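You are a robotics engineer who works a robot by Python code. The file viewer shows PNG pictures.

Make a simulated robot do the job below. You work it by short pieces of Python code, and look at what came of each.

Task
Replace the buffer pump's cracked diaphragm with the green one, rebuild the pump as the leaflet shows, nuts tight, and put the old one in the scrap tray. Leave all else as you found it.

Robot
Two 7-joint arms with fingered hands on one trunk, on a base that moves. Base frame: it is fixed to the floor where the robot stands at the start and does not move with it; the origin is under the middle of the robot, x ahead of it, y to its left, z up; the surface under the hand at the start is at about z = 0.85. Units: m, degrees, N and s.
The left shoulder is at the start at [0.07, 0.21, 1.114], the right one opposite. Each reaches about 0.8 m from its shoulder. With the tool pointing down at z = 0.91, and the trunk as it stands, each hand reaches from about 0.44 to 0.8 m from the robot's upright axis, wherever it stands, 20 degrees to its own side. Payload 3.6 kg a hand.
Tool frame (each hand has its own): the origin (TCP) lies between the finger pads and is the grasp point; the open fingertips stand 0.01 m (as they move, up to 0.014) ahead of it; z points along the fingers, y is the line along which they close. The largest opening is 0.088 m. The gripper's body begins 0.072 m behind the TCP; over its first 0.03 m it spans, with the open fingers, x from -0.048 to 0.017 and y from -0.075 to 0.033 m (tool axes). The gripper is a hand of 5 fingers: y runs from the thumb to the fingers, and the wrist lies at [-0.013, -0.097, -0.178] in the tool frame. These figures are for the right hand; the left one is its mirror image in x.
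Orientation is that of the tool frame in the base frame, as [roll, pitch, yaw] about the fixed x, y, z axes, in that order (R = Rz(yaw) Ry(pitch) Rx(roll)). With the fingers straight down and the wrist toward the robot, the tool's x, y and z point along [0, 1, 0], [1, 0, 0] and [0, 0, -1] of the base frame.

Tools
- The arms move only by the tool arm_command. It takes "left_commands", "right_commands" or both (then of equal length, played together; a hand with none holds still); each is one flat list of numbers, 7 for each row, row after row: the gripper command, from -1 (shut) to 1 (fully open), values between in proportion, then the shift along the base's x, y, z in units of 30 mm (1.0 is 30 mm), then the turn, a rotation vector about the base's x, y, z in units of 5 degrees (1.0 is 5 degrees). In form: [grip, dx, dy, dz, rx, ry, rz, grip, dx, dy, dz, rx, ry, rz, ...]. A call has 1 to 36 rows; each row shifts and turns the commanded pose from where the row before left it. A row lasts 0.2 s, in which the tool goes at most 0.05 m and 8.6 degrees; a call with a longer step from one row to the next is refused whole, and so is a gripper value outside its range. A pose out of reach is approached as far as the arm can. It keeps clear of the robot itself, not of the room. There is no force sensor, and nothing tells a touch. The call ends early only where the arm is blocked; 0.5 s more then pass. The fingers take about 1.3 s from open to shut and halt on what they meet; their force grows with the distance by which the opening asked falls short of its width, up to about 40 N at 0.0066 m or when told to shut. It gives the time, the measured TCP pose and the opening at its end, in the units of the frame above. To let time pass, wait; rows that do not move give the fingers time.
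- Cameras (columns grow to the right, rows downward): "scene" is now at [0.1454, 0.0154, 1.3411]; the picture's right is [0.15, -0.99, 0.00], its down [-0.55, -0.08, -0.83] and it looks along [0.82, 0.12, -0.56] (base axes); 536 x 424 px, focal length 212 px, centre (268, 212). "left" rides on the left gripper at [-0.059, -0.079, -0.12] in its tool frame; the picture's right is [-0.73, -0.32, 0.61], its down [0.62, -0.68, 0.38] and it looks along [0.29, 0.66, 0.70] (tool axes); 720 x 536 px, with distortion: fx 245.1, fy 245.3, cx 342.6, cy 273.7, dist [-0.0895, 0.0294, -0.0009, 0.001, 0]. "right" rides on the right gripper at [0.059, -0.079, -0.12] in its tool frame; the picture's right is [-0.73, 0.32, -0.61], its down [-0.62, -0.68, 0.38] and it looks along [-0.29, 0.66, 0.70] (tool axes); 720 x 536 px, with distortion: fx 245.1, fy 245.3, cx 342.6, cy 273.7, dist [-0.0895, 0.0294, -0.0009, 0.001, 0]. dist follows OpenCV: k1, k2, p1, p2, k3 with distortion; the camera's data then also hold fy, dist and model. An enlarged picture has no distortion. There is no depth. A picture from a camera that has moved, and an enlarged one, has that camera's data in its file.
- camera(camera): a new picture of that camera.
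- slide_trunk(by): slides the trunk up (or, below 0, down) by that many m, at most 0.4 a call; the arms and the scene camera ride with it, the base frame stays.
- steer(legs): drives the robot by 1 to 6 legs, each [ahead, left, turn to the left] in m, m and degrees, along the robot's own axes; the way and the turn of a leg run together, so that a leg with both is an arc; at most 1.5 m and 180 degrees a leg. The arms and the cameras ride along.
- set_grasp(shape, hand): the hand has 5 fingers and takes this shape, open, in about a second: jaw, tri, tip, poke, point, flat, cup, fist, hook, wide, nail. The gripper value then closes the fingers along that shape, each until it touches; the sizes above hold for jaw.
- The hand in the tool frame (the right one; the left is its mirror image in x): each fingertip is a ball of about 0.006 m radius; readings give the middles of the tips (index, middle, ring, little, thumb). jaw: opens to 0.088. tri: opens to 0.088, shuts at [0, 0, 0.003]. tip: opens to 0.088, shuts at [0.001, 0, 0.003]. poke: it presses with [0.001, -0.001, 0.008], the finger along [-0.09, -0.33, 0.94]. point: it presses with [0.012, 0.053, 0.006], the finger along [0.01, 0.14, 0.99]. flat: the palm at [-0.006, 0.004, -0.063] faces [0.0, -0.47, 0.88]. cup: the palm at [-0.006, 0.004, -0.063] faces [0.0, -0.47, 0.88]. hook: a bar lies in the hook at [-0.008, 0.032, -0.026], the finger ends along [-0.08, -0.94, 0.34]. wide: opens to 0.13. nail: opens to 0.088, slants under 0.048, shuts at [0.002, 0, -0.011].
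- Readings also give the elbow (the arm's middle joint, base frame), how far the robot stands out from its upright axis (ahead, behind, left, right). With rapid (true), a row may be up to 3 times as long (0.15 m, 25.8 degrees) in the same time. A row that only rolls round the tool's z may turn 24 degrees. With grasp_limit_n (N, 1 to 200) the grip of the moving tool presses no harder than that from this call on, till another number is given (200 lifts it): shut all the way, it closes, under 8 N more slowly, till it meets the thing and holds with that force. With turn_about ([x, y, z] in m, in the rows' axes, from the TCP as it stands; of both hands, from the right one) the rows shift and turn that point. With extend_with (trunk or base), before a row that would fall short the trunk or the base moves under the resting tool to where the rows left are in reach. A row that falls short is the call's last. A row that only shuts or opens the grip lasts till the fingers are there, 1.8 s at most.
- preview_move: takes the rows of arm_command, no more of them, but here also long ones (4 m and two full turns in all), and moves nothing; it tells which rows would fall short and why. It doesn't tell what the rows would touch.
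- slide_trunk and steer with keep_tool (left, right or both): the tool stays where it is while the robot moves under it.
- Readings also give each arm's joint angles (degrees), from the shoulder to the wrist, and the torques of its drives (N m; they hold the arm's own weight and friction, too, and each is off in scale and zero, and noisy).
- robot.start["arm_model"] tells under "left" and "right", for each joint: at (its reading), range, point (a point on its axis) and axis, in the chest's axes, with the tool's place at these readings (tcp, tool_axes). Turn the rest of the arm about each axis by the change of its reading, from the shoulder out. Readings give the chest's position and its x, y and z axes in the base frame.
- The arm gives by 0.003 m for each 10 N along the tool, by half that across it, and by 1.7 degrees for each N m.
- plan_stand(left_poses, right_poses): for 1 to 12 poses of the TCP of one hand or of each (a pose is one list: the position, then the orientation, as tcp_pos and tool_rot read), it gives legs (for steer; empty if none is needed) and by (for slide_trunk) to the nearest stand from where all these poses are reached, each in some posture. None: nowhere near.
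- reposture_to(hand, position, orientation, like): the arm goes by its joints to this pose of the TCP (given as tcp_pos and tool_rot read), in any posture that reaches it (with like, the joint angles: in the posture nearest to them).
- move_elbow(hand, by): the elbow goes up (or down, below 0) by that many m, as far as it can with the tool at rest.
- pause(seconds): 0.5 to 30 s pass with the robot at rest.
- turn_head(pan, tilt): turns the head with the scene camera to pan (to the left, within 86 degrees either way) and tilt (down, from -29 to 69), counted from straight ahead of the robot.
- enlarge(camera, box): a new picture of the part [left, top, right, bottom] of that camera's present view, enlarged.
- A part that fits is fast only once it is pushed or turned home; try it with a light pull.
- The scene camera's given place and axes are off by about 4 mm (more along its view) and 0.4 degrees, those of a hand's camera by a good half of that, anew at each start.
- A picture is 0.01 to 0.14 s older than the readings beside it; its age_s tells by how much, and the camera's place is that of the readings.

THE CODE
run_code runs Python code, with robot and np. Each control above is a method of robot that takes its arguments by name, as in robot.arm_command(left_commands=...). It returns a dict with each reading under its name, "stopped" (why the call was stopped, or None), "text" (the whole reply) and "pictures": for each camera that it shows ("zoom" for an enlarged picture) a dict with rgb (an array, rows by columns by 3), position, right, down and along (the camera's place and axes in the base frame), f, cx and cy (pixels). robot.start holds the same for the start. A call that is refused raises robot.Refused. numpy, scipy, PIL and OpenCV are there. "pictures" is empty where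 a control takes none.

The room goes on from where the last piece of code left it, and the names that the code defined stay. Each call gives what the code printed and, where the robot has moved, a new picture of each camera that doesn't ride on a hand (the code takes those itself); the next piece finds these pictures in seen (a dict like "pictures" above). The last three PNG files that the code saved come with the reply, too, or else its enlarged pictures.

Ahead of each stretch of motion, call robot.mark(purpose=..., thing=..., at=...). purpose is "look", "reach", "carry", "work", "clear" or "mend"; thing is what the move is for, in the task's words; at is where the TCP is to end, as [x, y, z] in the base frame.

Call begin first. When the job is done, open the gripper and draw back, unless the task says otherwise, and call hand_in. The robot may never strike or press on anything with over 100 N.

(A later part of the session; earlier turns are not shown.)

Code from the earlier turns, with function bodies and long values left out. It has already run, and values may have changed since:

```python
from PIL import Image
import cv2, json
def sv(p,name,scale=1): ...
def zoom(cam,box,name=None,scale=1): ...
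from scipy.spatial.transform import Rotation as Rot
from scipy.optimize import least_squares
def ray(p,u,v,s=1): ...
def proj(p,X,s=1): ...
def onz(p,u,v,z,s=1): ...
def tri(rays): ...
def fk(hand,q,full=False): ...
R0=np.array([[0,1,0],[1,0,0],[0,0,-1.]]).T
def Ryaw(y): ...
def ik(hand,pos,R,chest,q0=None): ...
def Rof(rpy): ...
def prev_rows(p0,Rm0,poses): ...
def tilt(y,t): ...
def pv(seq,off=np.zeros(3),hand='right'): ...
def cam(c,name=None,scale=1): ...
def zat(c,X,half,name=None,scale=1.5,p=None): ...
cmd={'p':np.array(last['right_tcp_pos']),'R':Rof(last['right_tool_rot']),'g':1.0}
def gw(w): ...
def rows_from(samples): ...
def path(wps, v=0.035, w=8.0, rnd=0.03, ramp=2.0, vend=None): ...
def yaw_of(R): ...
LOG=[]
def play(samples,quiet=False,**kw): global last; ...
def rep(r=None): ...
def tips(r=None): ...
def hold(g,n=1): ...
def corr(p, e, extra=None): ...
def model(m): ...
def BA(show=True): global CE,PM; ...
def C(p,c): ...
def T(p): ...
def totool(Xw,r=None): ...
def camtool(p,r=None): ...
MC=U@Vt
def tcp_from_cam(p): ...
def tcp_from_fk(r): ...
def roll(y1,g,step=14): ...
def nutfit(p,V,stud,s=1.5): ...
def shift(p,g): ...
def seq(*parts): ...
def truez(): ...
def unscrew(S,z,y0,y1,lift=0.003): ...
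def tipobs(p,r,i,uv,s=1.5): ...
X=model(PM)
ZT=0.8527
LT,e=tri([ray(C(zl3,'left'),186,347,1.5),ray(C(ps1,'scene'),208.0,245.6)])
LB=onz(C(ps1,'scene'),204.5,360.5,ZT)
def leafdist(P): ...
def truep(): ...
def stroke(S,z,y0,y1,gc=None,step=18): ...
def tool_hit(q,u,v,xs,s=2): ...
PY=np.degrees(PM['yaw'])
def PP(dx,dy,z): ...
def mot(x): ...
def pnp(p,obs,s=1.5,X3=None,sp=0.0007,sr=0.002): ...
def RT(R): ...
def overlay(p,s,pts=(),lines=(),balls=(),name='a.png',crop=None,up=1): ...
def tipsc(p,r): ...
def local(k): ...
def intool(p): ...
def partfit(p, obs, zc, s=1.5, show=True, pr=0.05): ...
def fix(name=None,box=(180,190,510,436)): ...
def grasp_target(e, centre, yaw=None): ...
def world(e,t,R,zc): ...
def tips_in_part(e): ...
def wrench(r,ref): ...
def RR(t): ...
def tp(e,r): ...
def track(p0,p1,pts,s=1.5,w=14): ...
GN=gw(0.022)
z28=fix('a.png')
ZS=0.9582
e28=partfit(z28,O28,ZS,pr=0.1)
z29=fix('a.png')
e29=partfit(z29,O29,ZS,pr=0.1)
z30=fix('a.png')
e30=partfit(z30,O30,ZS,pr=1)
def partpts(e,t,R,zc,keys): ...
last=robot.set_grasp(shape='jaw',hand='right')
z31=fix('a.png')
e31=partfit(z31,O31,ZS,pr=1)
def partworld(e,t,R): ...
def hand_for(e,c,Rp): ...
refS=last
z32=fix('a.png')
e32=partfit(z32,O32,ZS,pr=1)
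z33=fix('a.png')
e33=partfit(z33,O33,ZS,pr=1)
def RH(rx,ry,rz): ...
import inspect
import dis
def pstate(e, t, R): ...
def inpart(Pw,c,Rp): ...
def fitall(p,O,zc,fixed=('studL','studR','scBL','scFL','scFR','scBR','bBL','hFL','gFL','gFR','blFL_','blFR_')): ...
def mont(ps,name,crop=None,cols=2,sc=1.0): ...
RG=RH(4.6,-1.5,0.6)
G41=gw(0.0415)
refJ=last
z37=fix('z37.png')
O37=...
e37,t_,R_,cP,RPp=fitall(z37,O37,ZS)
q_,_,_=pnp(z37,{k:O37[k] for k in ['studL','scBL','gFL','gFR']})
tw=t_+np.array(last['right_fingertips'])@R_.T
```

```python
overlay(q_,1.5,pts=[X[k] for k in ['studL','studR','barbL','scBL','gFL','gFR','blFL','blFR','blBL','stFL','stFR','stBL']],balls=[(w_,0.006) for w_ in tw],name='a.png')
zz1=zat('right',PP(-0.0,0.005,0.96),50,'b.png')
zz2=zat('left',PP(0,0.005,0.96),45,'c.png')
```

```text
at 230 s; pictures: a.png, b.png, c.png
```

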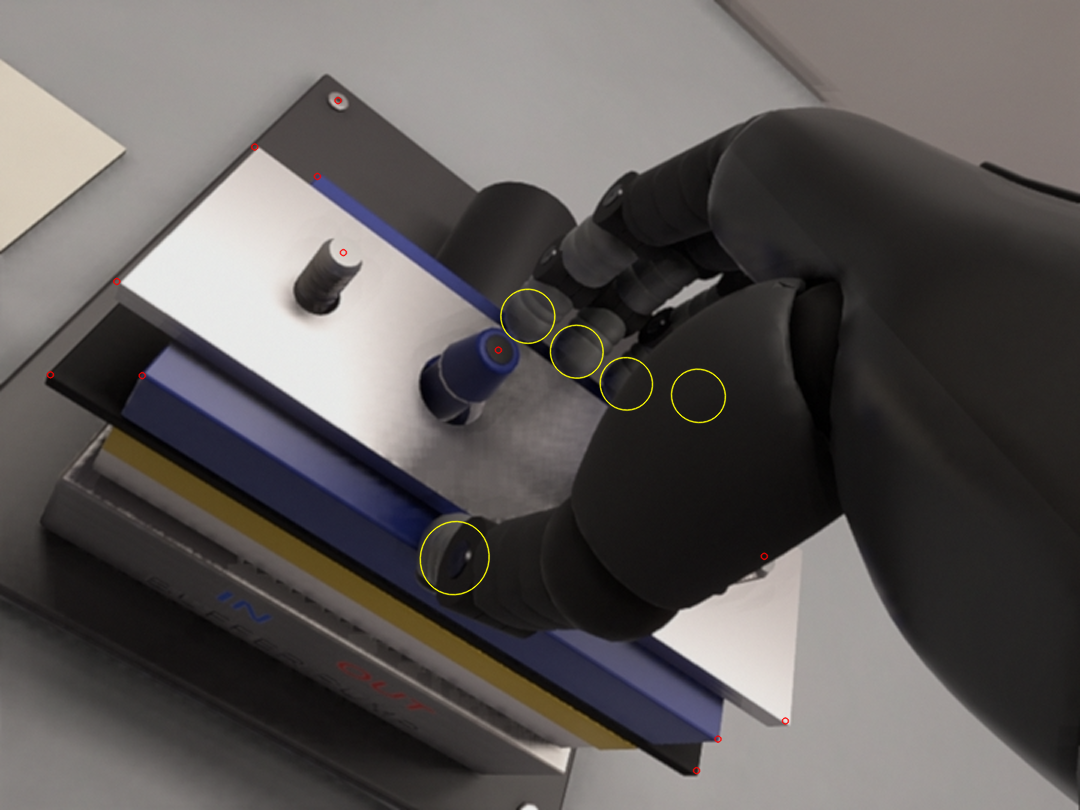

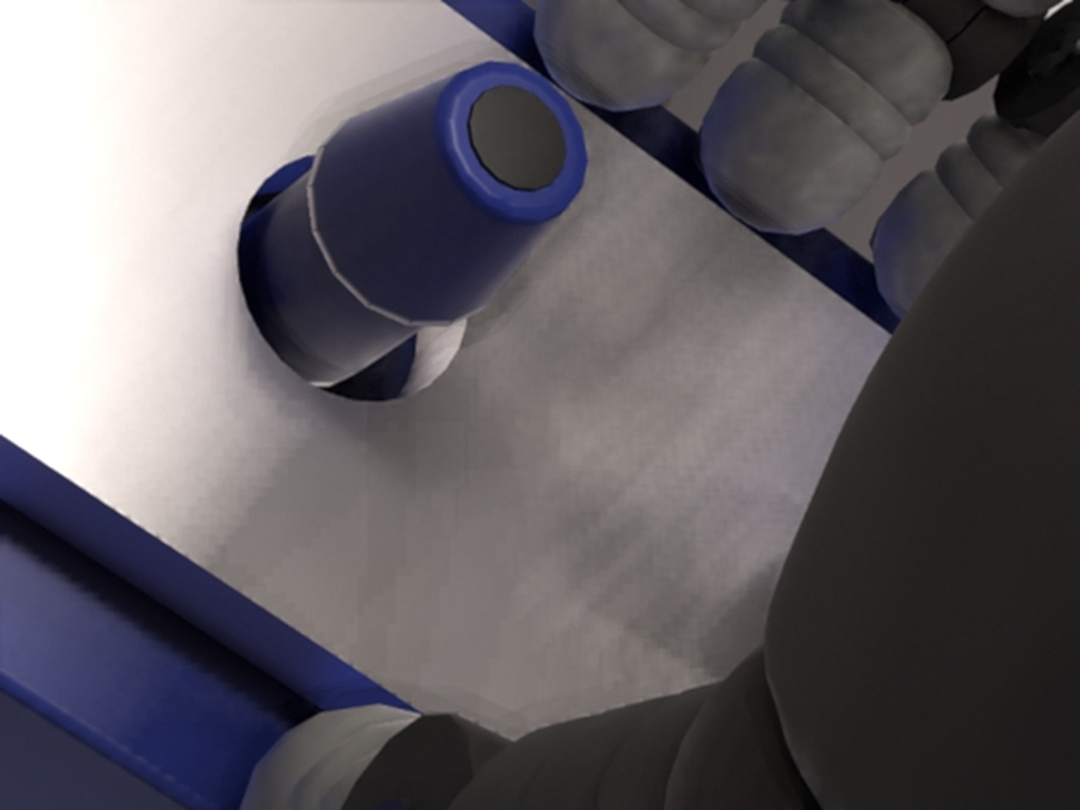

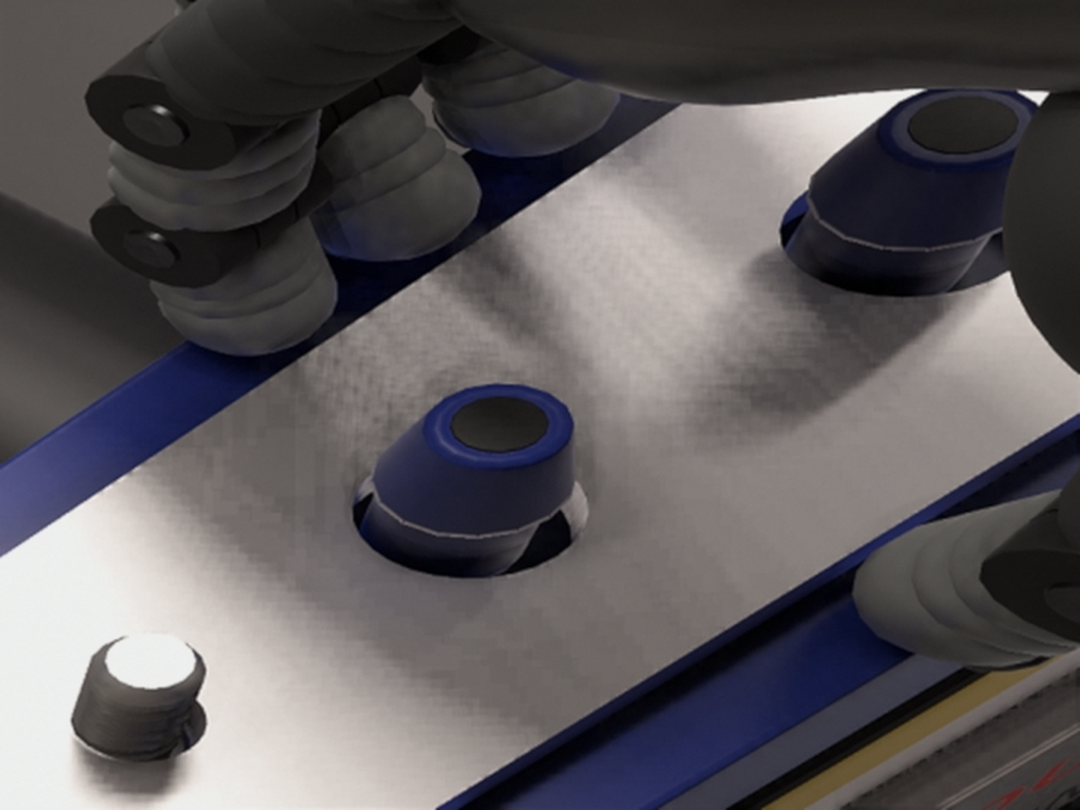

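```python
O37['stFR']=(789,722)
e37,t_,R_,cP,RPp=fitall(z37,O37,ZS)
robot.mark(purpose='reach',thing='steel plate',at=list(np.round(PP(0,0.0055,0.961),4)))
RG=RH(4.6,-3.0,0.6)
GS=gw(0.029)
S=path([(T(PP(0.0005,0.0055,0.9555)),RT(RG),G41)],v=0.002,w=1.0)
S=S+[(S[-1][0],S[-1][1],GS)]*3
play(S,quiet=True,grasp_limit_n=14)
print(last['time'],last['right_tcp_pos'],last['right_tool_rot'],last['right_grip_width'],last['right_fingertips'],wrench(last,refJ))
z38=fix('z38.png')
O38=track(z37,z38,O37); print(O38)
e38,t_,R_,cP,RPp=fitall(z38,O38,ZS)
zz2=zat('left',PP(0,0.005,0.96),60,'c.png')
```

```text
in hand mm [ 0.0855 -6.6791 -5.3294] deg [-4.9955  1.3961 -0.4309] rms 1.0673212012781423
pnp rms px 1.8 corr [ 0.1779 -0.3142 -0.0393  0.4805 -0.6163 -3.5832] tcp [0.6165 0.2263 0.9642] -cmd [0.4236 2.5946 5.1448] rot [-0.0713 -0.2094  0.066 ]
part off mm [ 0.1226 -0.7232  0.1951] deg [-0.3194 -0.4204 -0.1344]
[[ 26.1  12.    3.7]
 [ 27.   -2.5   3. ]
 [ 27.  -16.4   4.3]
 [ 29.  -29.9  13.6]
 [-28.6   5.7   3.3]]
STOPPED stopped in row 7 (right hand): the arm was blocked; the commanded pose is now the measured one
time: 232.7
left_tcp_pos: [0.6051, 0.479, 1.2202]
left_tool_rot: [-179.9, 0.1, 89.7]
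left_grip_width: 0.0878
left_shape: jaw
left_fingertips: [[-0.0045, 0.0488, 0.001], [0.0088, 0.05, 0.0022], [0.0224, 0.0497, -0.0007], [0.0371, 0.0477, -0.0161], [0.0001, -0.0495, 0.0006]]
left_joint angles: [-1.8, 112.5, 21.9, 116.8, 97.9, -65.6, 36.8]
left_joint torques: [6.53, 8.18, 5.75, -3.48, -0.43, 0.03, 0.07]
left_elbow: [0.2525, 0.6265, 1.3551]
right_tcp_pos: [0.6184, 0.2268, 0.9663]
right_tool_rot: [177.2, -4.5, 92.3]
right_grip_width: 0.0309
right_shape: jaw
right_fingertips: [[0.0041, 0.0178, 0.0032], [-0.0096, 0.0205, 0.0018], [-0.0224, 0.0194, 0.0003], [-0.0353, 0.0176, -0.0106], [0.0, -0.0208, 0.0022]]
right_joint angles: [102.3, 2.3, -118.3, 105.9, -128.6, 68.3, -61.9]
right_joint torques: [12.66, 1.78, 3.83, -1.61, -0.53, 0.26, 0.0]
right_elbow: [0.5154, -0.058, 1.2804]
right joints allow a turn about the tool's z of: [70.0, -120.0]
trunk travel left (down, up): [-0.763, 0.177]
robot x, y, heading: [0.1523, 0.1399, -0.4]
stands out: [0.52, 0.267, 0.568, 0.275]
chest position: [0.1512, 0.1415, 1.2272]
chest axes: [[1.0, -0.0061, -0.0017], [0.0061, 1.0, -0.0014], [0.0017, 0.0014, 1.0]]
head pan, tilt: [8.5, 33.7]
stopped in row 7 (right hand): the arm was blocked; the commanded pose is now the measured one
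Traceback (most recent call last):
  File "code89", line 8, in <module>
    play(S,quiet=True,grasp_limit_n=14)
    ~~~~^^^^^^^^^^^^^^^^^^^^^^^^^^^^^^^
  File "code14", line 42, in play
    if r['stopped']: print('STOPPED',r['stopped']); print(r['text']); raise RuntimeError('stopped')
                                                                      ^^^^^^^^^^^^^^^^^^^^^^^^^^^^^
RuntimeError: stopped
at 233 s; pictures: scene
```

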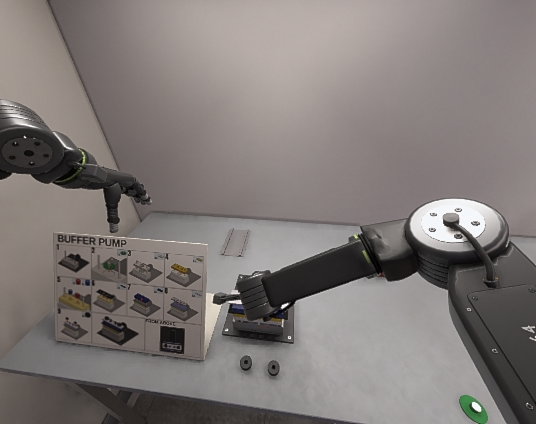

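```python
print(cmd['p'],cmd['g'],wrench(last,refJ))
z38=fix('z38.png')
O38=track(z37,z38,O37); print(O38)
e38,t_,R_,cP,RPp=fitall(z38,O38,ZS)
zz2=zat('left',PP(0,0.005,0.96),60,'c.png')
```

```text
[0.6166 0.2238 0.9571] -0.34090909090909083 [ 2.0993  0.3064 -2.6123  0.0503 -0.0129 -0.0248]
{'stBL': (261.1, 155.7), 'stFL': (128.4, 281.1), 'stFR': (793.3, 722.8), 'studL': (344.2, 261.8), 'scBL': (334.3, 112.7), 'gFL': (48.2, 382.5), 'gFR': (694.2, 774.9)}
in hand mm [ 0.5811 -7.4532 -6.2933] deg [-5.475   4.3586 -1.0267] rms 1.315300577541871
pnp rms px 1.6 corr [-0.0148 -0.3368  0.2605  0.3892 -0.2525 -2.2926] tcp [0.6169 0.2273 0.9661] -cmd [0.2808 3.5807 9.0291] rot [-0.1975  0.2062  0.2649]
part off mm [ 1.1869 -0.4345  1.1021] deg [-0.9062  1.4782 -0.4282]
[[ 16.7  11.4   5.5]
 [ 19.6  -2.3   5.8]
 [ 18.6 -15.2   6. ]
 [ 16.3 -29.1  15.4]
 [-21.8   6.7   3.1]]
at 233 s; pictures: z38.png, c.png
```

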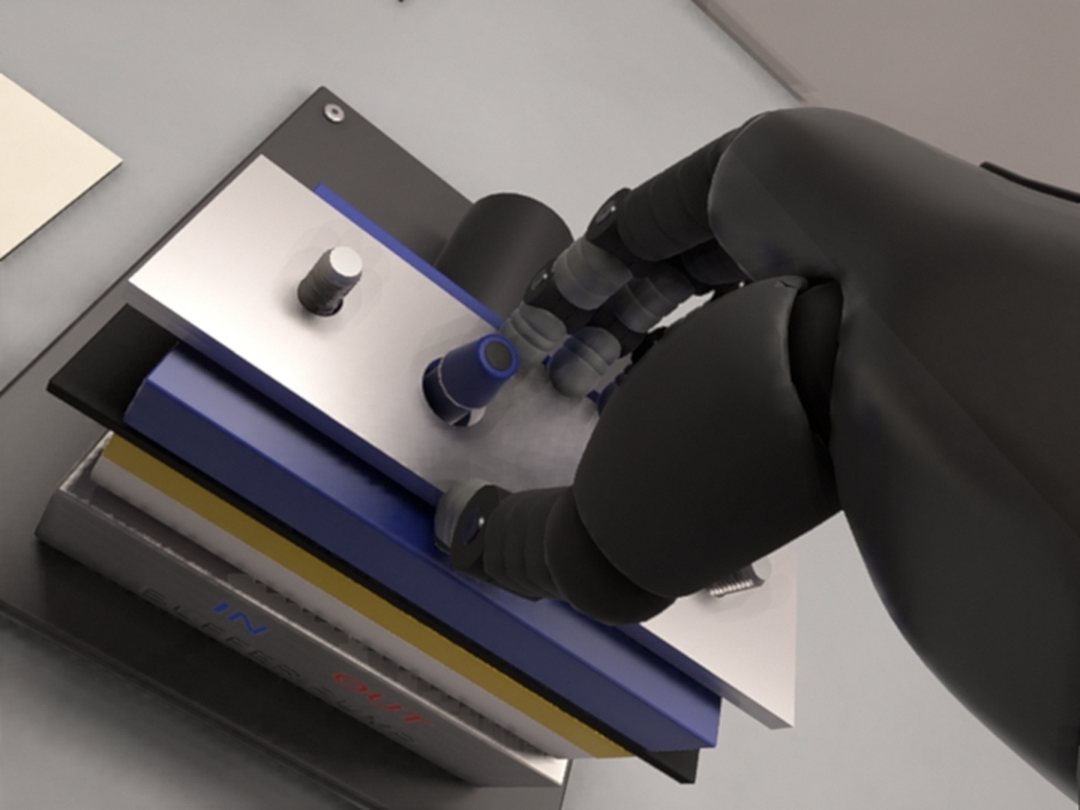

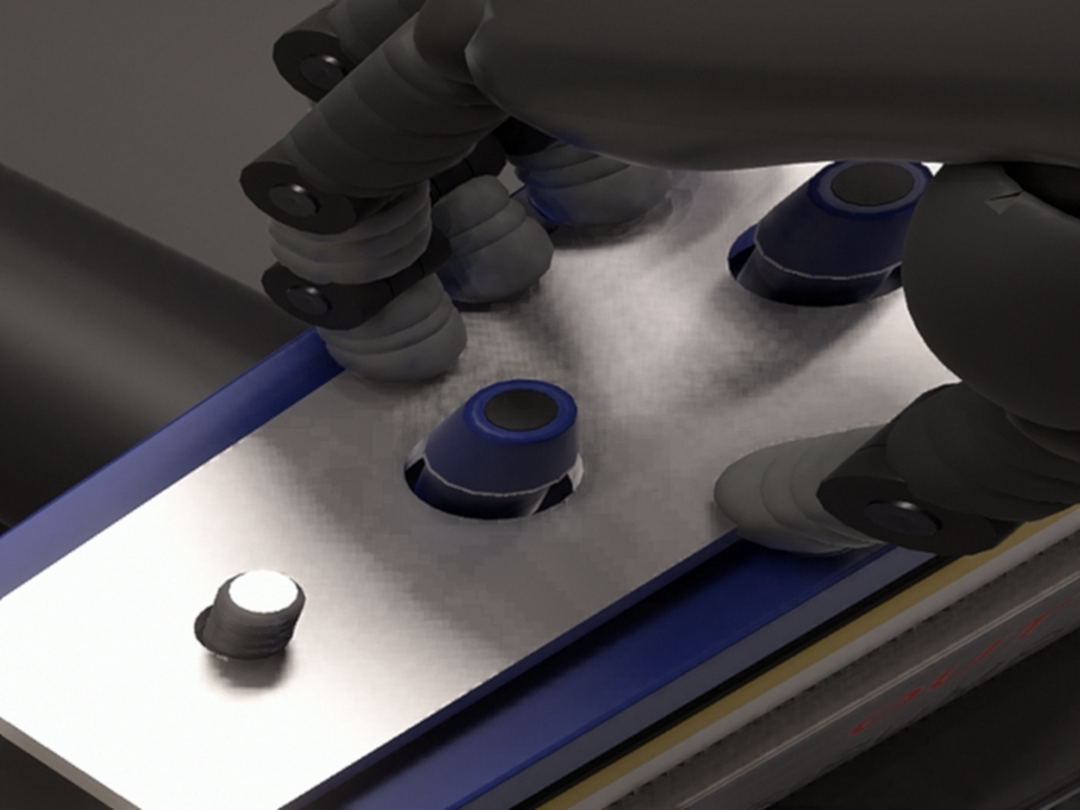

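```python
def Rread(r,h): return Rot.from_euler('xyz',r[h+'_tool_rot'],degrees=True).as_matrix()
cmd['p']=np.array(last['right_tcp_pos']); cmd['R']=Rread(last,'right')
cmdL={'p':np.array(last['left_tcp_pos']),'R':Rread(last,'left'),'g':1.0}
def mkrows(samples,c):
    p,R=c['p'],c['R']; out=[]
    for (p1,R1,g) in samples:
        out+= [float(g)]+list((np.array(p1)-p)/0.03)+list(np.degrees(Rot.from_matrix(R1@R.T).as_rotvec())/5)
        p,R=np.array(p1),R1
    return [float(x) for x in out]
def RW(rx,yaw): # yaw about z (relative to the pump), then lean about the pump's x
    return Rot.from_euler('z',PY,degrees=False).as_matrix()@Rot.from_euler('x',rx,degrees=True).as_matrix()@Rot.from_euler('z',yaw,degrees=True).as_matrix()@R0
print(PY, np.round(RW(4.6,0)-RH(4.6,0,0),4))
RNR=RW(15,15); RNL=RW(0,-15)
print(RNR@np.array([0,0,1.]))
NAIL=np.array([0,0,-0.003])   # where the nails' ends are, in the tool frame
gR=PP(0,-0.054,0.9545)-RNR@NAIL; gL=PP(0,0.054,0.9545)-RNL@NAIL
print(gR,gL)
camR=gR+RNR@np.array([0.059,-0.079,-0.12]); camL=gL+RNL@np.array([-0.059,-0.079,-0.12]); print(camR,camL,np.linalg.norm(camR-camL))
up=np.array([0,0,1.])
cst=np.array([0.505,0.200,0.8527+0.015]); dst=cst-PP(0,0,0.9553)
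sR=[(cmd['p']+0.04*up,cmd['R'],0),(gR+0.04*up,RNR,0),(gR+0.04*up,RNR,0),(gR,RNR,0),(gR+0.04*up,RNR,0),(gR+0.04*up+dst*[1,1,0],RNR,0),(gR+dst,RNR,0)]
sL=[(np.array([0.59,0.36,1.2]),RNL,0),(np.array([0.60,0.275,1.12]),RNL,0),(gL+0.04*up,RNL,0),(gL,RNL,0),(gL+0.04*up,RNL,0),(gL+0.04*up+dst*[1,1,0],RNL,0),(gL+dst,RNL,0)]
r=robot.preview_move(left_commands=mkrows(sL,cmdL),right_commands=mkrows(sR,cmd)); print(r['text'])
```

```text
1.3295964036188723 [[-0.9448 -0.7609 -0.076 ]
 [-0.7584  0.9478 -0.061 ]
 [-0.     -0.      0.    ]]
[-0.2513  0.0618 -0.9659]
[0.6173 0.1671 0.9516] [0.6156 0.2748 0.9515]
[0.5913 0.0791 1.077 ] [0.6292 0.1772 1.0715] 0.10523848028413366
left hand would fall short: row 1, 2, 3, 4, 5, 6, 7 (row 1: joint 2, 6 at its end (1 is at the shoulder); short by 0.013 m and 7.0 degrees; the last pose is in reach with the trunk moved by -0.35 m; with extend_with the robot looks for a place from which the rows are in reach)
left fingertips at the last pose, as now bent (base frame): [[0.531, 0.293, 0.863], [0.519, 0.3, 0.862], [0.507, 0.307, 0.865], [0.495, 0.312, 0.881], [0.479, 0.208, 0.864]]
right fingertips at the last pose, as now bent (base frame): [[0.501, 0.165, 0.861], [0.514, 0.168, 0.858], [0.527, 0.167, 0.857], [0.543, 0.165, 0.863], [0.505, 0.126, 0.858]]
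at 233 s; pictures: scene
```

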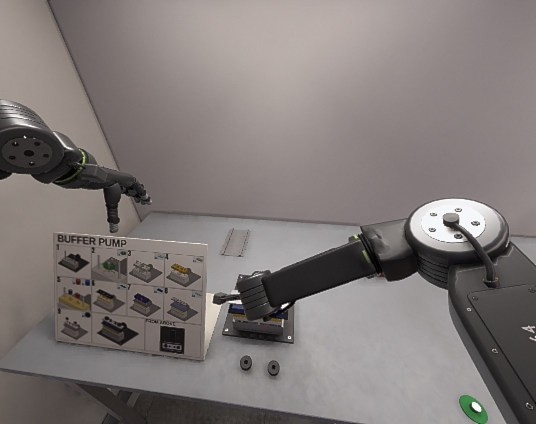

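```python
def RW(rx,yaw):
    return Rot.from_euler('z',PY,degrees=True).as_matrix()@Rot.from_euler('x',rx,degrees=True).as_matrix()@Rot.from_euler('z',yaw,degrees=True).as_matrix()@R0
print(np.round(RW(4.6,0)-RH(4.6,0,0),4))
RNR=RW(15,15); RNL=RW(0,-15)
print(RNR@np.array([0,0,1.]))
gR=PP(0,-0.054,0.9545)-RNR@NAIL; gL=PP(0,0.054,0.9545)-RNL@NAIL
camR=gR+RNR@np.array([0.059,-0.079,-0.12]); camL=gL+RNL@np.array([-0.059,-0.079,-0.12]); print(camR,camL,np.linalg.norm(camR-camL))
sR=[(cmd['p']+0.04*up,cmd['R'],0),(gR+0.04*up,RNR,0),(gR+0.04*up,RNR,0),(gR,RNR,0),(gR+0.04*up,RNR,0),(gR+0.04*up+dst*[1,1,0],RNR,0),(gR+dst,RNR,0)]
sL=[(np.array([0.59,0.36,1.2]),RNL,0),(np.array([0.60,0.275,1.12]),RNL,0),(gL+0.04*up,RNL,0),(gL,RNL,0),(gL+0.04*up,RNL,0),(gL+0.04*up+dst*[1,1,0],RNL,0),(gL+dst,RNL,0)]
r=robot.preview_move(left_commands=mkrows(sL,cmdL),right_commands=mkrows(sR,cmd)); print(r['text'])
print([ (j['range']) for j in robot.start['arm_model']['left']['joints']] if 'joints' in robot.start['arm_model']['left'] else robot.start['arm_model']['left'])
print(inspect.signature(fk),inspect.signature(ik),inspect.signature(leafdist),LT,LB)
```

```text
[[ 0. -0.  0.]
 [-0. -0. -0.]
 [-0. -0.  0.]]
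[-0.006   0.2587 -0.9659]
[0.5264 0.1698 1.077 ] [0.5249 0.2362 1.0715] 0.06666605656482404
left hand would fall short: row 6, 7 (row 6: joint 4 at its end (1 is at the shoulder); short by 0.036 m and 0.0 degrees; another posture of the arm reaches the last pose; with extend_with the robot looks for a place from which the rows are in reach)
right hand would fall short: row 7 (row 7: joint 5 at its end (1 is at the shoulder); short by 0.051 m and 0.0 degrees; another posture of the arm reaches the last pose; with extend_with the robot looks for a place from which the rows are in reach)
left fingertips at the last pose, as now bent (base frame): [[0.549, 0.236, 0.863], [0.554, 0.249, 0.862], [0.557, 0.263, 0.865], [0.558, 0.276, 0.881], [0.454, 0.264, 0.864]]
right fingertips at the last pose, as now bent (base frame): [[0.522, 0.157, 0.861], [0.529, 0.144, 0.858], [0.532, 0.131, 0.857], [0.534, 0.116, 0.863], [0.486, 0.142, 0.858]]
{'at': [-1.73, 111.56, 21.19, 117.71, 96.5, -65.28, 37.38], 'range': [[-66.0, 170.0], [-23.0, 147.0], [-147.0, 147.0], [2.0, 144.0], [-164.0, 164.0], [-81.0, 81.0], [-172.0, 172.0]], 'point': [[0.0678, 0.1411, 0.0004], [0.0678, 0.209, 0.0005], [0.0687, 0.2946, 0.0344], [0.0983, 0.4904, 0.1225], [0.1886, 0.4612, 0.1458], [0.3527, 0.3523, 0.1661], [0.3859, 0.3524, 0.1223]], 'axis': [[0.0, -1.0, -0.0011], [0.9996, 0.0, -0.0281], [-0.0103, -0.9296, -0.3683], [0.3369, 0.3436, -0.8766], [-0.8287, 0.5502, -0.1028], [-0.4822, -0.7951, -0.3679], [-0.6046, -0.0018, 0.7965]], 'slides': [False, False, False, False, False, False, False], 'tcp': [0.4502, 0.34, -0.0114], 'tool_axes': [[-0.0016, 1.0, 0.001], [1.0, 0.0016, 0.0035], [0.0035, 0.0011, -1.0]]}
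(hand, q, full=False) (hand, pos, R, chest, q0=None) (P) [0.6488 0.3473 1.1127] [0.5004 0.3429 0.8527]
at 233 s; pictures: scene
```

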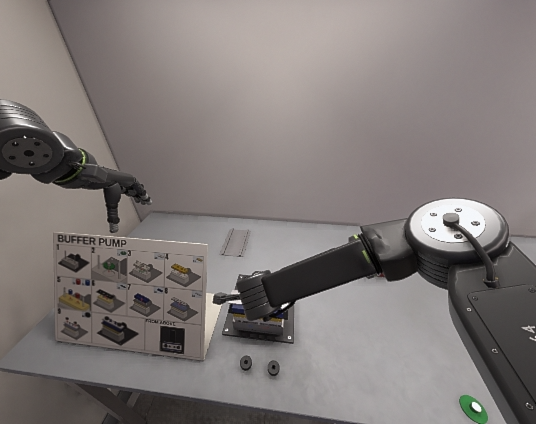

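```python
for cst in [np.array([0.615,0.0,ZT]),np.array([0.66,0.0,ZT])]:
    dst=cst-PP(0,0,0.9553)
    sR=[(cmd['p']+0.04*up,cmd['R'],0),(gR+0.04*up,RNR,0),(gR+0.04*up,RNR,0),(gR,RNR,0),(gR+0.04*up,RNR,0),(gR+0.04*up+dst*[.5,.5,0],RNR,0),(gR+0.04*up+dst*[1,1,0],RNR,0),(gR+dst,RNR,0)]
    sL=[(np.array([0.59,0.36,1.2]),RNL,0),(np.array([0.60,0.275,1.12]),RNL,0),(gL+0.04*up,RNL,0),(gL,RNL,0),(gL+0.04*up,RNL,0),(gL+0.04*up+dst*[.5,.5,0],RNL,0),(gL+0.04*up+dst*[1,1,0],RNL,0),(gL+dst,RNL,0)]
    r=robot.preview_move(left_commands=mkrows(sL,cmdL),right_commands=mkrows(sR,cmd)); print(r['text'])
    print([k for k in r.keys()])
print(CE, MC if 'MC' in globals() else None)
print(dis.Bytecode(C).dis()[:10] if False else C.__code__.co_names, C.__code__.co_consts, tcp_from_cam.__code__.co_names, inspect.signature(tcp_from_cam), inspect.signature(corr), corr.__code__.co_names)
```

```text
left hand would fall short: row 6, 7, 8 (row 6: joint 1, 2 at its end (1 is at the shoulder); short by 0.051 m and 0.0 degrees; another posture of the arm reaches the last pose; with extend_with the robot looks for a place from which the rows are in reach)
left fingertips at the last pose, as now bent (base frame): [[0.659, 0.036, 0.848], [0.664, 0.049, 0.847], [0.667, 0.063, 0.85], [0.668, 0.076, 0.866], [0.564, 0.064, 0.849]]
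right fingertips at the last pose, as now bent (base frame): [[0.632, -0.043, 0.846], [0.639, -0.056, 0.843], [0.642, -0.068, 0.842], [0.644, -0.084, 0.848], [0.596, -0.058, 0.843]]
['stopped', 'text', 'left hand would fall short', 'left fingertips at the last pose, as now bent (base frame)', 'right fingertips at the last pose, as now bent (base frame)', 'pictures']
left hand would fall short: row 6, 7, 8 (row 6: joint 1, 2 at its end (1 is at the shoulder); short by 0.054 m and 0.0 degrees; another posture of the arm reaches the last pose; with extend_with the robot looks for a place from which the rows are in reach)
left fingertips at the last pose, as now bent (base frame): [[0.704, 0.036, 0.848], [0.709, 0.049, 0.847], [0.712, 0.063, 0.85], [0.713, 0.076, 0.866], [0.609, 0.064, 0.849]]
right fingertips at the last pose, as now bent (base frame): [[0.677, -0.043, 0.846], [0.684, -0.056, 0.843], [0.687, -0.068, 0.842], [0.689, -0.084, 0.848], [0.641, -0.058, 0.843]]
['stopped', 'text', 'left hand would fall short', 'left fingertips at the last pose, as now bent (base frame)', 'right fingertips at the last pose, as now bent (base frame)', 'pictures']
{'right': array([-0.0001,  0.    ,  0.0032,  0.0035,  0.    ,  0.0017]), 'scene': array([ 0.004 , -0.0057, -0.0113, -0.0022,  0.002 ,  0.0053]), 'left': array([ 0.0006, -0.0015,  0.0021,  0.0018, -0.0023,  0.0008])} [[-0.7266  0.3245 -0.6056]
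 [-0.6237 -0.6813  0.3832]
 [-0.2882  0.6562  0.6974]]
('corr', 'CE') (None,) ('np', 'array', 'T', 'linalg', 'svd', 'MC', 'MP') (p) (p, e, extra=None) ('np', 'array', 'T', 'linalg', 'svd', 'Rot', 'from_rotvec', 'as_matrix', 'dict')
at 233 s; pictures: scene
```

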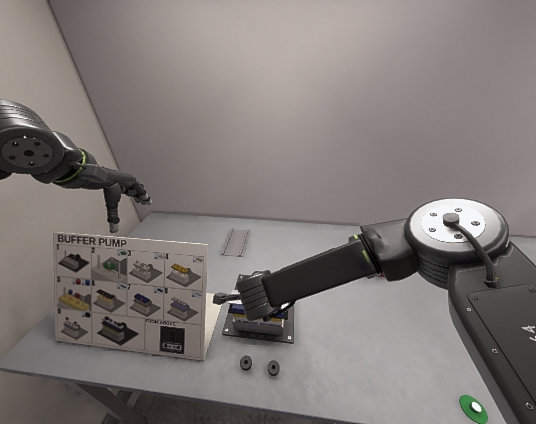

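```python
print(robot.start['arm_model']['right']['at'],robot.start['arm_model']['right']['range'])
for L in LOG[:4]: print(L['time'],L['right_tcp_pos'],L['right_joint angles'],L['right_elbow'])
AMl=robot.start['arm_model']['left']
def fkw(h,q,r=None,full=False):
    r=r or last
    o=fk(h,np.array(q,float),full=True)
    Rc=np.array(r['chest axes']).T; pc=np.array(r['chest position'])
    t=pc+Rc@o[0]; R=Rc@o[1]; pts=[pc+Rc@x for x in o[2]]
    return (t,R,pts) if full else (t,R)
t,R,pts=fkw('left',last['left_joint angles'],full=True); print(t,last['left_tcp_pos'],np.round(pts,3),last['left_elbow'])
def ikw(h,p,R,q0,elz=None):
    rg=np.array(robot.start['arm_model'][h]['range'])
    def f(q):
        t,Rr,pts=fkw(h,q,full=True)
        res=list((t-p)*1000)+list(np.degrees(Rot.from_matrix(Rr@R.T).as_rotvec())*3)+list((q-q0)*0.002)
        if elz is not None: res.append((pts[3][2]-elz)*100)
        return res
    s=least_squares(f,np.clip(q0,rg[:,0]+1,rg[:,1]-1),bounds=(rg[:,0],rg[:,1]))
    t,Rr,pts=fkw(h,s.x,full=True)
    return s.x,np.linalg.norm(t-p),pts[3]
cst=np.array([0.615,0.0,ZT]); dst=cst-PP(0,0,0.9553)
for nm,p in [('pre',np.array([0.60,0.30,1.17])),('g',gL),('over',gL+0.04*up+dst*[1,1,0]),('set',gL+dst)]:
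    for elz in [1.35,1.30,1.25,1.2,1.15]:
        best=[]
        for q0 in [np.array(last['left_joint angles']),np.array([100,10,118,106,128,-68,62.]),np.array([60,40,80,106,110,-68,50.])]:
            q,er,el=ikw('left',p,RNL,q0,elz)
            if er<0.001 and abs(el[2]-elz)<0.01: best.append(tuple(np.round(q).astype(int).tolist())+(np.round(el,2).tolist(),))
        print(nm,elz,best[:3])
```

```text
[137.64, 26.03, -99.94, 118.83, -84.12, 80.84, -88.48] [[-66.0, 170.0], [-23.0, 147.0], [-147.0, 147.0], [2.0, 144.0], [-164.0, 164.0], [-81.0, 81.0], [-172.0, 172.0]]
7.6 [0.6081, 0.1647, 1.0698] [129.5, 2.1, -123.7, 112.1, -96.9, 65.9, -58.3] [0.4641, -0.0615, 1.4162]
9.3 [0.612, 0.1686, 1.0052] [115.0, -6.7, -123.6, 97.7, -91.1, 81.6, -36.8] [0.502, -0.0098, 1.3478]
10.8 [0.6188, 0.1709, 0.9739] [110.8, -9.8, -126.6, 92.6, -90.4, 81.2, -33.4] [0.5006, -0.0016, 1.3228]
12.7 [0.6179, 0.1706, 0.9724] [110.9, -9.6, -126.7, 92.8, -90.5, 81.2, -33.2] [0.5037, 0.0012, 1.323]
[0.6038 0.4782 1.2218] [0.6051, 0.479, 1.2202] [[0.22  0.282 1.227]
 [0.22  0.35  1.227]
 [0.222 0.435 1.262]
 [0.253 0.629 1.354]
 [0.343 0.6   1.378]
 [0.507 0.491 1.4  ]
 [0.54  0.491 1.356]] [0.2525, 0.6265, 1.3551]
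pre 1.35 [(-46, 123, 66, 128, 85, -66, 60, [0.37, 0.59, 1.35]), (134, 57, -114, 128, 85, -66, 60, [0.37, 0.59, 1.35])]
pre 1.3 [(-66, 121, 88, 128, 80, -77, 59, [0.39, 0.6, 1.3]), (114, 59, -91, 128, 80, -77, 59, [0.39, 0.6, 1.3])]
pre 1.25 []
pre 1.2 []
pre 1.15 []
g 1.35 [(-60, 147, 32, 126, 34, -42, 109, [0.46, 0.5, 1.34])]
g 1.3 [(-66, 140, 41, 126, 37, -47, 99, [0.46, 0.53, 1.31]), (112, 41, -137, 126, 38, -49, 97, [0.45, 0.54, 1.3])]
g 1.25 [(100, 49, -122, 126, 40, -56, 85, [0.44, 0.56, 1.25])]
g 1.2 [(84, 53, -104, 126, 40, -63, 75, [0.43, 0.58, 1.2])]
g 1.15 [(67, 54, -84, 126, 38, -70, 66, [0.41, 0.58, 1.15])]
over 1.35 [(117, -1, -127, 107, 63, -52, 109, [0.5, 0.32, 1.35])]
over 1.3 [(106, 5, -116, 107, 58, -64, 102, [0.52, 0.35, 1.3])]
over 1.25 [(96, 9, -106, 107, 52, -73, 95, [0.53, 0.37, 1.25])]
over 1.2 [(86, 11, -96, 107, 47, -81, 88, [0.53, 0.38, 1.2])]
over 1.15 []
set 1.35 []
set 1.3 []
set 1.25 []
set 1.2 []
set 1.15 []
at 233 s; pictures: none, as the robot has not moved
```

```python
def margin(h,q):
    rg=np.array(robot.start['arm_model'][h]['range']); m=np.minimum(q-rg[:,0],rg[:,1]-q); return m.min(),int(m.argmin())+1
def bestik(h,p,R,q0s,dz=0):
    out=[]
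    for elz in np.arange(1.05,1.45,0.04):
        for q0 in q0s:
            q,er,el=ikw(h,p-np.array([0,0,dz]),R,q0,elz-dz)
            if er<0.001 and abs(el[2]+dz-elz)<0.01:
                m=margin(h,q)
                if m[0]>2: out.append((round(elz,2),round(m[0]),m[1]))
                break
    return out
qL0=[np.array([100,49,-122,126,40,-56,85.])]; qR0=[np.array(last['right_joint angles'])]
cst=np.array([0.505,0.200,ZT+0.015]); dst=cst-PP(0,0,0.9553)
for dz in [0,0.06]:
    print('trunk',dz)
    for nm,d in [('g',0*up),('up',0.036*up),('mid',np.array([-0.075,-0.014,0.03])),('mid2',np.array([-0.105,-0.02,-0.02])),('set',dst)]:
        print(nm,'L',bestik('left',gL+d,RNL,qL0,dz)); print(nm,'R',bestik('right',gR+d,RNR,qR0,dz))
```

```text
trunk 0
g L [(np.float64(1.09), 3, 6), (np.float64(1.13), 8, 6), (np.float64(1.17), 14, 6), (np.float64(1.21), 18, 4), (np.float64(1.25), 18, 4), (np.float64(1.29), 13, 3)]
g R [(np.float64(1.05), 7, 6), (np.float64(1.09), 12, 6), (np.float64(1.13), 17, 6), (np.float64(1.17), 18, 5), (np.float64(1.21), 18, 5), (np.float64(1.25), 18, 5), (np.float64(1.29), 16, 5), (np.float64(1.33), 8, 3)]
up L [(np.float64(1.13), 2, 6), (np.float64(1.17), 8, 6), (np.float64(1.21), 14, 6), (np.float64(1.25), 16, 4), (np.float64(1.29), 16, 4), (np.float64(1.33), 9, 3)]
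up R [(np.float64(1.09), 6, 6), (np.float64(1.13), 11, 6), (np.float64(1.17), 16, 6), (np.float64(1.21), 22, 6), (np.float64(1.25), 25, 5), (np.float64(1.29), 24, 5), (np.float64(1.33), 16, 3), (np.float64(1.37), 7, 3)]
mid L []
mid R [(np.float64(1.13), 4, 6), (np.float64(1.17), 9, 6), (np.float64(1.21), 10, 4), (np.float64(1.25), 10, 4), (np.float64(1.29), 10, 4), (np.float64(1.33), 10, 4), (np.float64(1.37), 8, 3)]
mid2 L []
mid2 R [(np.float64(1.09), 2, 5), (np.float64(1.13), 3, 5), (np.float64(1.17), 4, 5), (np.float64(1.21), 3, 5), (np.float64(1.25), 3, 5)]
set L [(np.float64(1.05), 3, 6), (np.float64(1.09), 5, 6), (np.float64(1.13), 7, 4), (np.float64(1.17), 7, 4), (np.float64(1.21), 7, 4)]
set R []
trunk 0.06
g L [(np.float64(1.09), 6, 6), (np.float64(1.13), 11, 6), (np.float64(1.17), 15, 6), (np.float64(1.21), 20, 6), (np.float64(1.25), 23, 4), (np.float64(1.29), 18, 3), (np.float64(1.33), 6, 3)]
g R [(np.float64(1.05), 3, 5), (np.float64(1.09), 6, 5), (np.float64(1.13), 8, 5), (np.float64(1.17), 9, 5), (np.float64(1.21), 9, 5), (np.float64(1.25), 9, 5), (np.float64(1.29), 7, 5), (np.float64(1.33), 3, 5)]
up L [(np.float64(1.13), 5, 6), (np.float64(1.17), 10, 6), (np.float64(1.21), 15, 6), (np.float64(1.25), 19, 4), (np.float64(1.29), 19, 4), (np.float64(1.33), 13, 3)]
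up R [(np.float64(1.05), 4, 6), (np.float64(1.09), 9, 5), (np.float64(1.13), 12, 5), (np.float64(1.17), 13, 5), (np.float64(1.21), 14, 5), (np.float64(1.25), 15, 5), (np.float64(1.29), 14, 5), (np.float64(1.33), 12, 5), (np.float64(1.37), 7, 5)]
mid L [(np.float64(1.17), 3, 6), (np.float64(1.21), 6, 4), (np.float64(1.25), 6, 4), (np.float64(1.29), 6, 4), (np.float64(1.33), 6, 4)]
mid R [(np.float64(1.13), 4, 5), (np.float64(1.17), 5, 5), (np.float64(1.21), 5, 5), (np.float64(1.25), 5, 5), (np.float64(1.29), 4, 5), (np.float64(1.33), 3, 5)]
mid2 L [(np.float64(1.13), 4, 6), (np.float64(1.17), 6, 6), (np.float64(1.21), 7, 4), (np.float64(1.25), 7, 4), (np.float64(1.29), 5, 3)]
mid2 R []
set L [(np.float64(1.05), 11, 6), (np.float64(1.09), 12, 6), (np.float64(1.13), 12, 6), (np.float64(1.17), 13, 6), (np.float64(1.21), 12, 3)]
set R []
at 233 s; pictures: none, as the robot has not moved
```

```python
def pair(c,psi):
    Rz=Rot.from_euler('z',psi,degrees=True).as_matrix(); c0=PP(0,0,0.9553)
    return (c+Rz@(gL-c0),Rz@RNL),(c+Rz@(gR-c0),Rz@RNR)
def fmt(o): return [(float(a),b,c) for a,b,c in o]
for c,psi in [((0.56,0.02),0),((0.56,0.02),-20),((0.56,0.02),-35),((0.615,0.0),-20),((0.615,0.0),-35),((0.52,0.04),-20),((0.52,0.04),-35)]:
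    (pl,Rl),(pr,Rr)=pair(np.array([c[0],c[1],ZT]),psi)
    print(c,psi,'L',fmt(bestik('left',pl,Rl,[np.array([96,9,-106,107,52,-73,95.])])))
    print('      R',fmt(bestik('right',pr,Rr,qR0)))
```

```text
(0.56, 0.02) 0 L [(1.13, 5, 6), (1.17, 10, 6), (1.21, 16, 6), (1.25, 9, 3)]
      R [(1.05, 16, 5), (1.09, 11, 5), (1.13, 4, 5)]
(0.56, 0.02) -20 L [(1.05, 13, 6), (1.09, 18, 6), (1.13, 22, 6), (1.17, 27, 6), (1.21, 18, 3), (1.25, 8, 3)]
      R []
(0.56, 0.02) -35 L [(1.05, 23, 6), (1.09, 29, 6), (1.13, 35, 6), (1.17, 28, 3), (1.21, 18, 3), (1.25, 7, 3)]
      R []
(0.615, 0.0) -20 L [(1.05, 18, 6), (1.09, 23, 6), (1.13, 29, 6), (1.17, 29, 3), (1.21, 18, 3), (1.25, 6, 3)]
      R []
(0.615, 0.0) -35 L [(1.05, 26, 6), (1.09, 33, 6), (1.13, 36, 2), (1.17, 30, 3), (1.21, 18, 3), (1.25, 4, 3)]
      R []
(0.52, 0.04) -20 L [(1.05, 10, 6), (1.09, 14, 6), (1.13, 17, 6), (1.17, 21, 6), (1.21, 16, 3), (1.25, 7, 3)]
      R []
(0.52, 0.04) -35 L [(1.05, 21, 6), (1.09, 26, 6), (1.13, 31, 6), (1.17, 26, 3), (1.21, 17, 3), (1.25, 7, 3)]
      R []
at 233 s; pictures: none, as the robot has not moved
```

```python
def rng(o): 
    return 'none' if not o else '%.2f-%.2f best %d'%(o[0][0],o[-1][0],max(x[1] for x in o))
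for (tl,yw) in [(10,17)]:
  RNR=RW(tl,yw); RNL=RW(0,-17)
  gR=PP(0,-0.054,0.9545)-RNR@NAIL; gL=PP(0,0.054,0.9545)-RNL@NAIL
  print('cams',np.linalg.norm(gR+RNR@np.array([0.059,-0.079,-0.12])-gL-RNL@np.array([-0.059,-0.079,-0.12])))
  for dz in [0,-0.05]:
    for c in [(0.6168,0.2209,0.9553),(0.6168,0.2209,0.992),(0.58,0.02,0.992),(0.58,0.02,ZT),(0.56,0.02,ZT),(0.61,0.01,ZT)]:
        (pl,Rl),(pr,Rr)=pair(np.array(c),0)
        print(dz,c,'L',rng(bestik('left',pl,Rl,[np.array([96,9,-106,107,52,-73,95.])],dz)),' R',rng(bestik('right',pr,Rr,qR0,dz)))
```

```text
cams 0.062303014836934456
0 (0.6168, 0.2209, 0.9553) L 1.09-1.29 best 18  R 1.05-1.33 best 22
0 (0.6168, 0.2209, 0.992) L 1.13-1.33 best 16  R 1.13-1.37 best 27
0 (0.58, 0.02, 0.992) L 1.25-1.41 best 20  R 1.05-1.29 best 10
0 (0.58, 0.02, 0.8527) L 1.09-1.25 best 18  R 1.05-1.13 best 16
0 (0.56, 0.02, 0.8527) L 1.09-1.25 best 17  R 1.05-1.13 best 14
0 (0.61, 0.01, 0.8527) L 1.05-1.25 best 18  R 1.05-1.17 best 21
-0.05 (0.6168, 0.2209, 0.9553) L 1.09-1.29 best 15  R 1.09-1.33 best 26
-0.05 (0.6168, 0.2209, 0.992) L 1.13-1.33 best 14  R 1.13-1.37 best 25
-0.05 (0.58, 0.02, 0.992) L 1.25-1.41 best 25  R 1.05-1.25 best 8
-0.05 (0.58, 0.02, 0.8527) L 1.09-1.25 best 19  R 1.05-1.17 best 18
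-0.05 (0.56, 0.02, 0.8527) L 1.13-1.29 best 17  R 1.05-1.17 best 14
-0.05 (0.61, 0.01, 0.8527) L 1.09-1.25 best 19  R 1.05-1.17 best 24
at 233 s; pictures: none, as the robot has not moved
```

```python
def leafd(P):
    P=np.atleast_2d(P); u=(LT-LB); L=np.linalg.norm(u); u=u/L; v=np.array([-0.02,1,0.]); v=v-u*(v@u); v/=np.linalg.norm(v)
    d=P-LB; a=np.clip(d@u,0,L); b=np.clip(d@v,0,0.45)
    return np.linalg.norm(d-np.outer(a,u)-np.outer(b,v),axis=1)
HB=np.array([[x,y,z] for x in(-0.02,0.048) for (y,z) in[(-0.057,0.008),(0.055,0.008),(0.062,-0.04),(0.033,-0.072),(0.033,-0.102),(-0.075,-0.072),(-0.075,-0.102),(-0.03,-0.16),(-0.13,-0.16)]]+[[-0.07,-0.085,-0.125]])
q0=np.array(last['left_joint angles'])
for tgt,elz in [(np.array([0.60,0.29,1.17]),1.35),(np.array([0.605,0.28,1.10]),1.33)]:
    q1,er,el=ikw('left',tgt,RNL,np.array([125,55,-110,128,70,-65,70.]),elz); print(np.round(q1),er,el)
    for s in np.linspace(0,1,9):
        t,R,pts=fkw('left',q0+(q1-q0)*s,full=True)
        arm=np.array([pts[3]+(pts[5]-pts[3])*k for k in np.linspace(0,1,5)])
        print(round(s,2),np.round(t,3),'hand-leaf %.3f arm-leaf %.3f'%(leafd(t+HB@R.T).min(),leafd(arm).min()),np.round(pts[3],2))
for dz in [0,0.03,0.08,0.14]: print(dz,leafd(gL+dz*up+HB@RNL.T).min())
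```

```text
[ 132.   56. -112.  128.   85.  -66.   59.] 2.2685918442061137e-08 [0.3739 0.5874 1.35  ]
0.0 [0.604 0.478 1.222] hand-leaf 0.102 arm-leaf 0.319 [0.25 0.63 1.35]
0.12 [0.592 0.503 1.206] hand-leaf 0.080 arm-leaf 0.309 [0.23 0.65 1.32]
0.25 [0.59  0.497 1.185] hand-leaf 0.053 arm-leaf 0.288 [0.23 0.65 1.27]
0.38 [0.597 0.465 1.169] hand-leaf 0.032 arm-leaf 0.265 [0.24 0.66 1.24]
0.5 [0.606 0.416 1.163] hand-leaf 0.027 arm-leaf 0.248 [0.28 0.65 1.22]
0.62 [0.609 0.361 1.164] hand-leaf 0.032 arm-leaf 0.242 [0.32 0.64 1.23]
0.75 [0.607 0.315 1.166] hand-leaf 0.037 arm-leaf 0.249 [0.35 0.63 1.25]
0.88 [0.602 0.289 1.168] hand-leaf 0.051 arm-leaf 0.261 [0.37 0.61 1.3 ]
1.0 [0.6  0.29 1.17] hand-leaf 0.058 arm-leaf 0.274 [0.37 0.59 1.35]
[ 124.   54. -118.  131.   71.  -60.   69.] 1.1322406664931295e-08 [0.3968 0.5809 1.33  ]
0.0 [0.604 0.478 1.222] hand-leaf 0.102 arm-leaf 0.319 [0.25 0.63 1.35]
0.12 [0.594 0.505 1.196] hand-leaf 0.070 arm-leaf 0.299 [0.23 0.65 1.31]
0.25 [0.595 0.499 1.165] hand-leaf 0.033 arm-leaf 0.270 [0.23 0.65 1.27]
0.38 [0.603 0.464 1.139] hand-leaf 0.007 arm-leaf 0.239 [0.25 0.66 1.24]
0.5 [0.612 0.411 1.124] hand-leaf 0.023 arm-leaf 0.215 [0.28 0.65 1.22]
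0.62 [0.616 0.353 1.116] hand-leaf 0.028 arm-leaf 0.203 [0.32 0.64 1.22]
0.75 [0.612 0.304 1.112] hand-leaf 0.035 arm-leaf 0.202 [0.36 0.62 1.24]
0.88 [0.606 0.277 1.105] hand-leaf 0.050 arm-leaf 0.207 [0.39 0.6  1.28]
1.0 [0.605 0.28  1.1  ] hand-leaf 0.046 arm-leaf 0.214 [0.4  0.58 1.33]
0 0.020321536528173083
0.03 0.009317313314821003
0.08 0.022952183335582594
0.14 0.05174644690125847
at 233 s; pictures: none, as the robot has not moved
```

```python
def play2(sL=None,sR=None,quiet=True,**kw):
    global last
    a={}
    if sL is not None and sR is not None:
        n=max(len(sL),len(sR)); sL=list(sL)+[sL[-1]]*(n-len(sL)); sR=list(sR)+[sR[-1]]*(n-len(sR))
    if sL is not None: a['left_commands']=mkrows(sL,cmdL)
    if sR is not None: a['right_commands']=mkrows(sR,cmd)
    r=robot.arm_command(**a,**kw); last=r; LOG.append(r)
    for s_,c_,h in((sL,cmdL,'left'),(sR,cmd,'right')):
        if s_ is not None: c_['p'],c_['R'],c_['g']=np.array(s_[-1][0]),s_[-1][1],s_[-1][2]
    if r['stopped'] or 'short' in r['text']:
        print(r['text']); raise RuntimeError('stopped')
    return r
def pathL(wps,**kw):
    global cmd
    sv_=dict(cmd); cmd.update(cmdL)
    try: S=path(wps,**kw)
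    finally: cmd.update(sv_)
    return S
def st2():
    for h,c_ in(('left',cmdL),('right',cmd)):
        print(h,last['time'],last[h+'_tcp_pos'],'-cmd',np.round((np.array(last[h+'_tcp_pos'])-c_['p'])*1000,1),'rot',np.round(np.degrees(Rot.from_matrix(Rread(last,h)@c_['R'].T).as_rotvec()),1),'w',last[h+'_grip_width'],np.round(np.array(last[h+'_fingertips'])[[0,4]]*1000,1).tolist(),last[h+'_joint angles'])
robot.mark(purpose='mend',thing='steel plate',at=list(np.round(gR+0.035*up,4)))
play2(sR=path([(cmd['p']+0.022*up,cmd['R'],gw(0.045)),(T(gR+0.04*up),RT(RNR),1.0)],v=0.022,w=5,rnd=0.015))
r=robot.set_grasp(shape='nail',hand='right'); cmd['g']=1.0
pre=np.array([0.59,0.29,1.205])
q1,er,el=ikw('left',pre,RNL,np.array([132,56,-112,128,85,-66,59.]),1.385); print(np.round(q1),er,el)
robot.mark(purpose='reach',thing='steel plate',at=list(np.round(gL+0.035*up,4)))
r=robot.reposture_to(hand='left',position=[float(x) for x in pre],orientation=[float(x) for x in Rot.from_matrix(RNL).as_euler('xyz',degrees=True)],like=[float(x) for x in q1])
print(r['stopped']); last=r; cmdL['p']=pre.copy(); cmdL['R']=RNL.copy()
r=robot.set_grasp(shape='nail',hand='left'); last=r; cmdL['g']=1.0
st2(); print(last['left_elbow'])
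cst=np.array([0.61,0.01,ZT]); dst=cst-PP(0,0,0.9553)
ds=[0.035*up,0*up,0.04*up,0.04*up+dst*[.5,.5,0],0.04*up+dst*[1,1,0],dst*[1,1,.5],dst]
r=robot.preview_move(left_commands=mkrows([(gL+d,RNL,0) for d in ds],cmdL),right_commands=mkrows([(gR+d,RNR,0) for d in ds],cmd)); print(r['text'])
```

```text
[ 145.   53. -120.  127.   94.  -63.   57.] 2.5902140593835543e-08 [0.3512 0.5803 1.385 ]
None
left 241.2 [0.5896, 0.2908, 1.2051] -cmd [-0.4  0.8  0.1] rot [-0.2  0.3  0.1] w 0.0859 [[-0.8, 48.3, 2.3], [0.1, -49.5, 0.6]] [141.7, 54.7, -115.3, 127.0, 93.2, -66.1, 57.1]
right 241.2 [0.6174, 0.165, 0.9922] -cmd [-0.1  0.2 -0.9] rot [0.3 0.  0. ] w 0.0831 [[0.1, 49.1, 2.1], [0.4, -50.1, 0.9]] [106.8, 22.2, -120.8, 118.7, -135.7, 50.7, -75.0]
[0.3574, 0.581, 1.3755]
every row is in reach
left fingertips at the last pose, as now bent (base frame): [[0.655, 0.051, 0.847], [0.608, 0.072, 0.887], [0.609, 0.086, 0.893], [0.609, 0.096, 0.896], [0.561, 0.078, 0.848]]
right fingertips at the last pose, as now bent (base frame): [[0.658, -0.027, 0.847], [0.611, -0.057, 0.884], [0.612, -0.072, 0.888], [0.614, -0.083, 0.891], [0.564, -0.058, 0.843]]
at 241 s; pictures: scene
```

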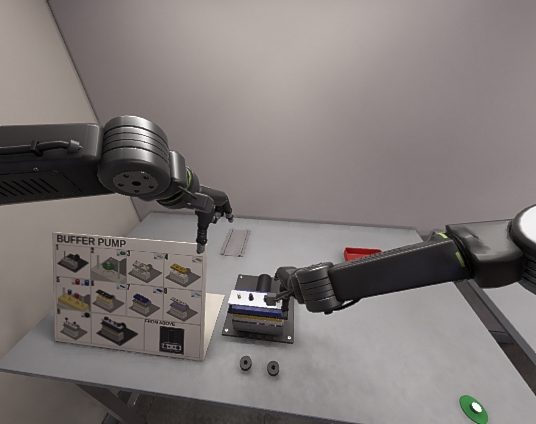

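```python
print(GN,gw(0.048),gw(0.022))
G48=gw(0.048)
sL=pathL([(gL+np.array([-0.006,0.0,0.12]),RNL,G48),(gL+0.022*up,RNL,G48)],v=0.04,rnd=0.04)
n=len(sL); pR0=cmd['p'].copy(); pR1=T(gR+0.022*up)
sR=[(pR0+(pR1-pR0)*(i+1)/n,cmd['R'],sL[i][2]) for i in range(n)]
play2(sL,sR); st2()
zR1=fix('r.png'); 
def fixL(name=None,box=(175,190,505,436)): return zoom('left',list(box),name,1.5)
zL1=fixL('l.png')
```

```text
-0.5 0.09090909090909105 -0.5
left 243.5 [0.6165, 0.2752, 0.9731] -cmd [ 0.9  0.4 -0.4] rot [-0.1  0.1 -0.1] w 0.0489 [[-0.1, 30.4, -9.6], [0.6, -29.9, -11.1]] [105.7, 49.1, -125.2, 127.9, 42.6, -53.8, 83.3]
right 243.5 [0.6161, 0.1655, 0.9726] -cmd [-1.4  0.7 -2.5] rot [0.3 0.  0. ] w 0.0473 [[0.0, 29.9, -10.3], [0.3, -29.4, -11.3]] [102.9, 21.6, -121.7, 117.6, -140.4, 51.2, -73.1]
at 243 s; pictures: scene, r.png, l.png
```

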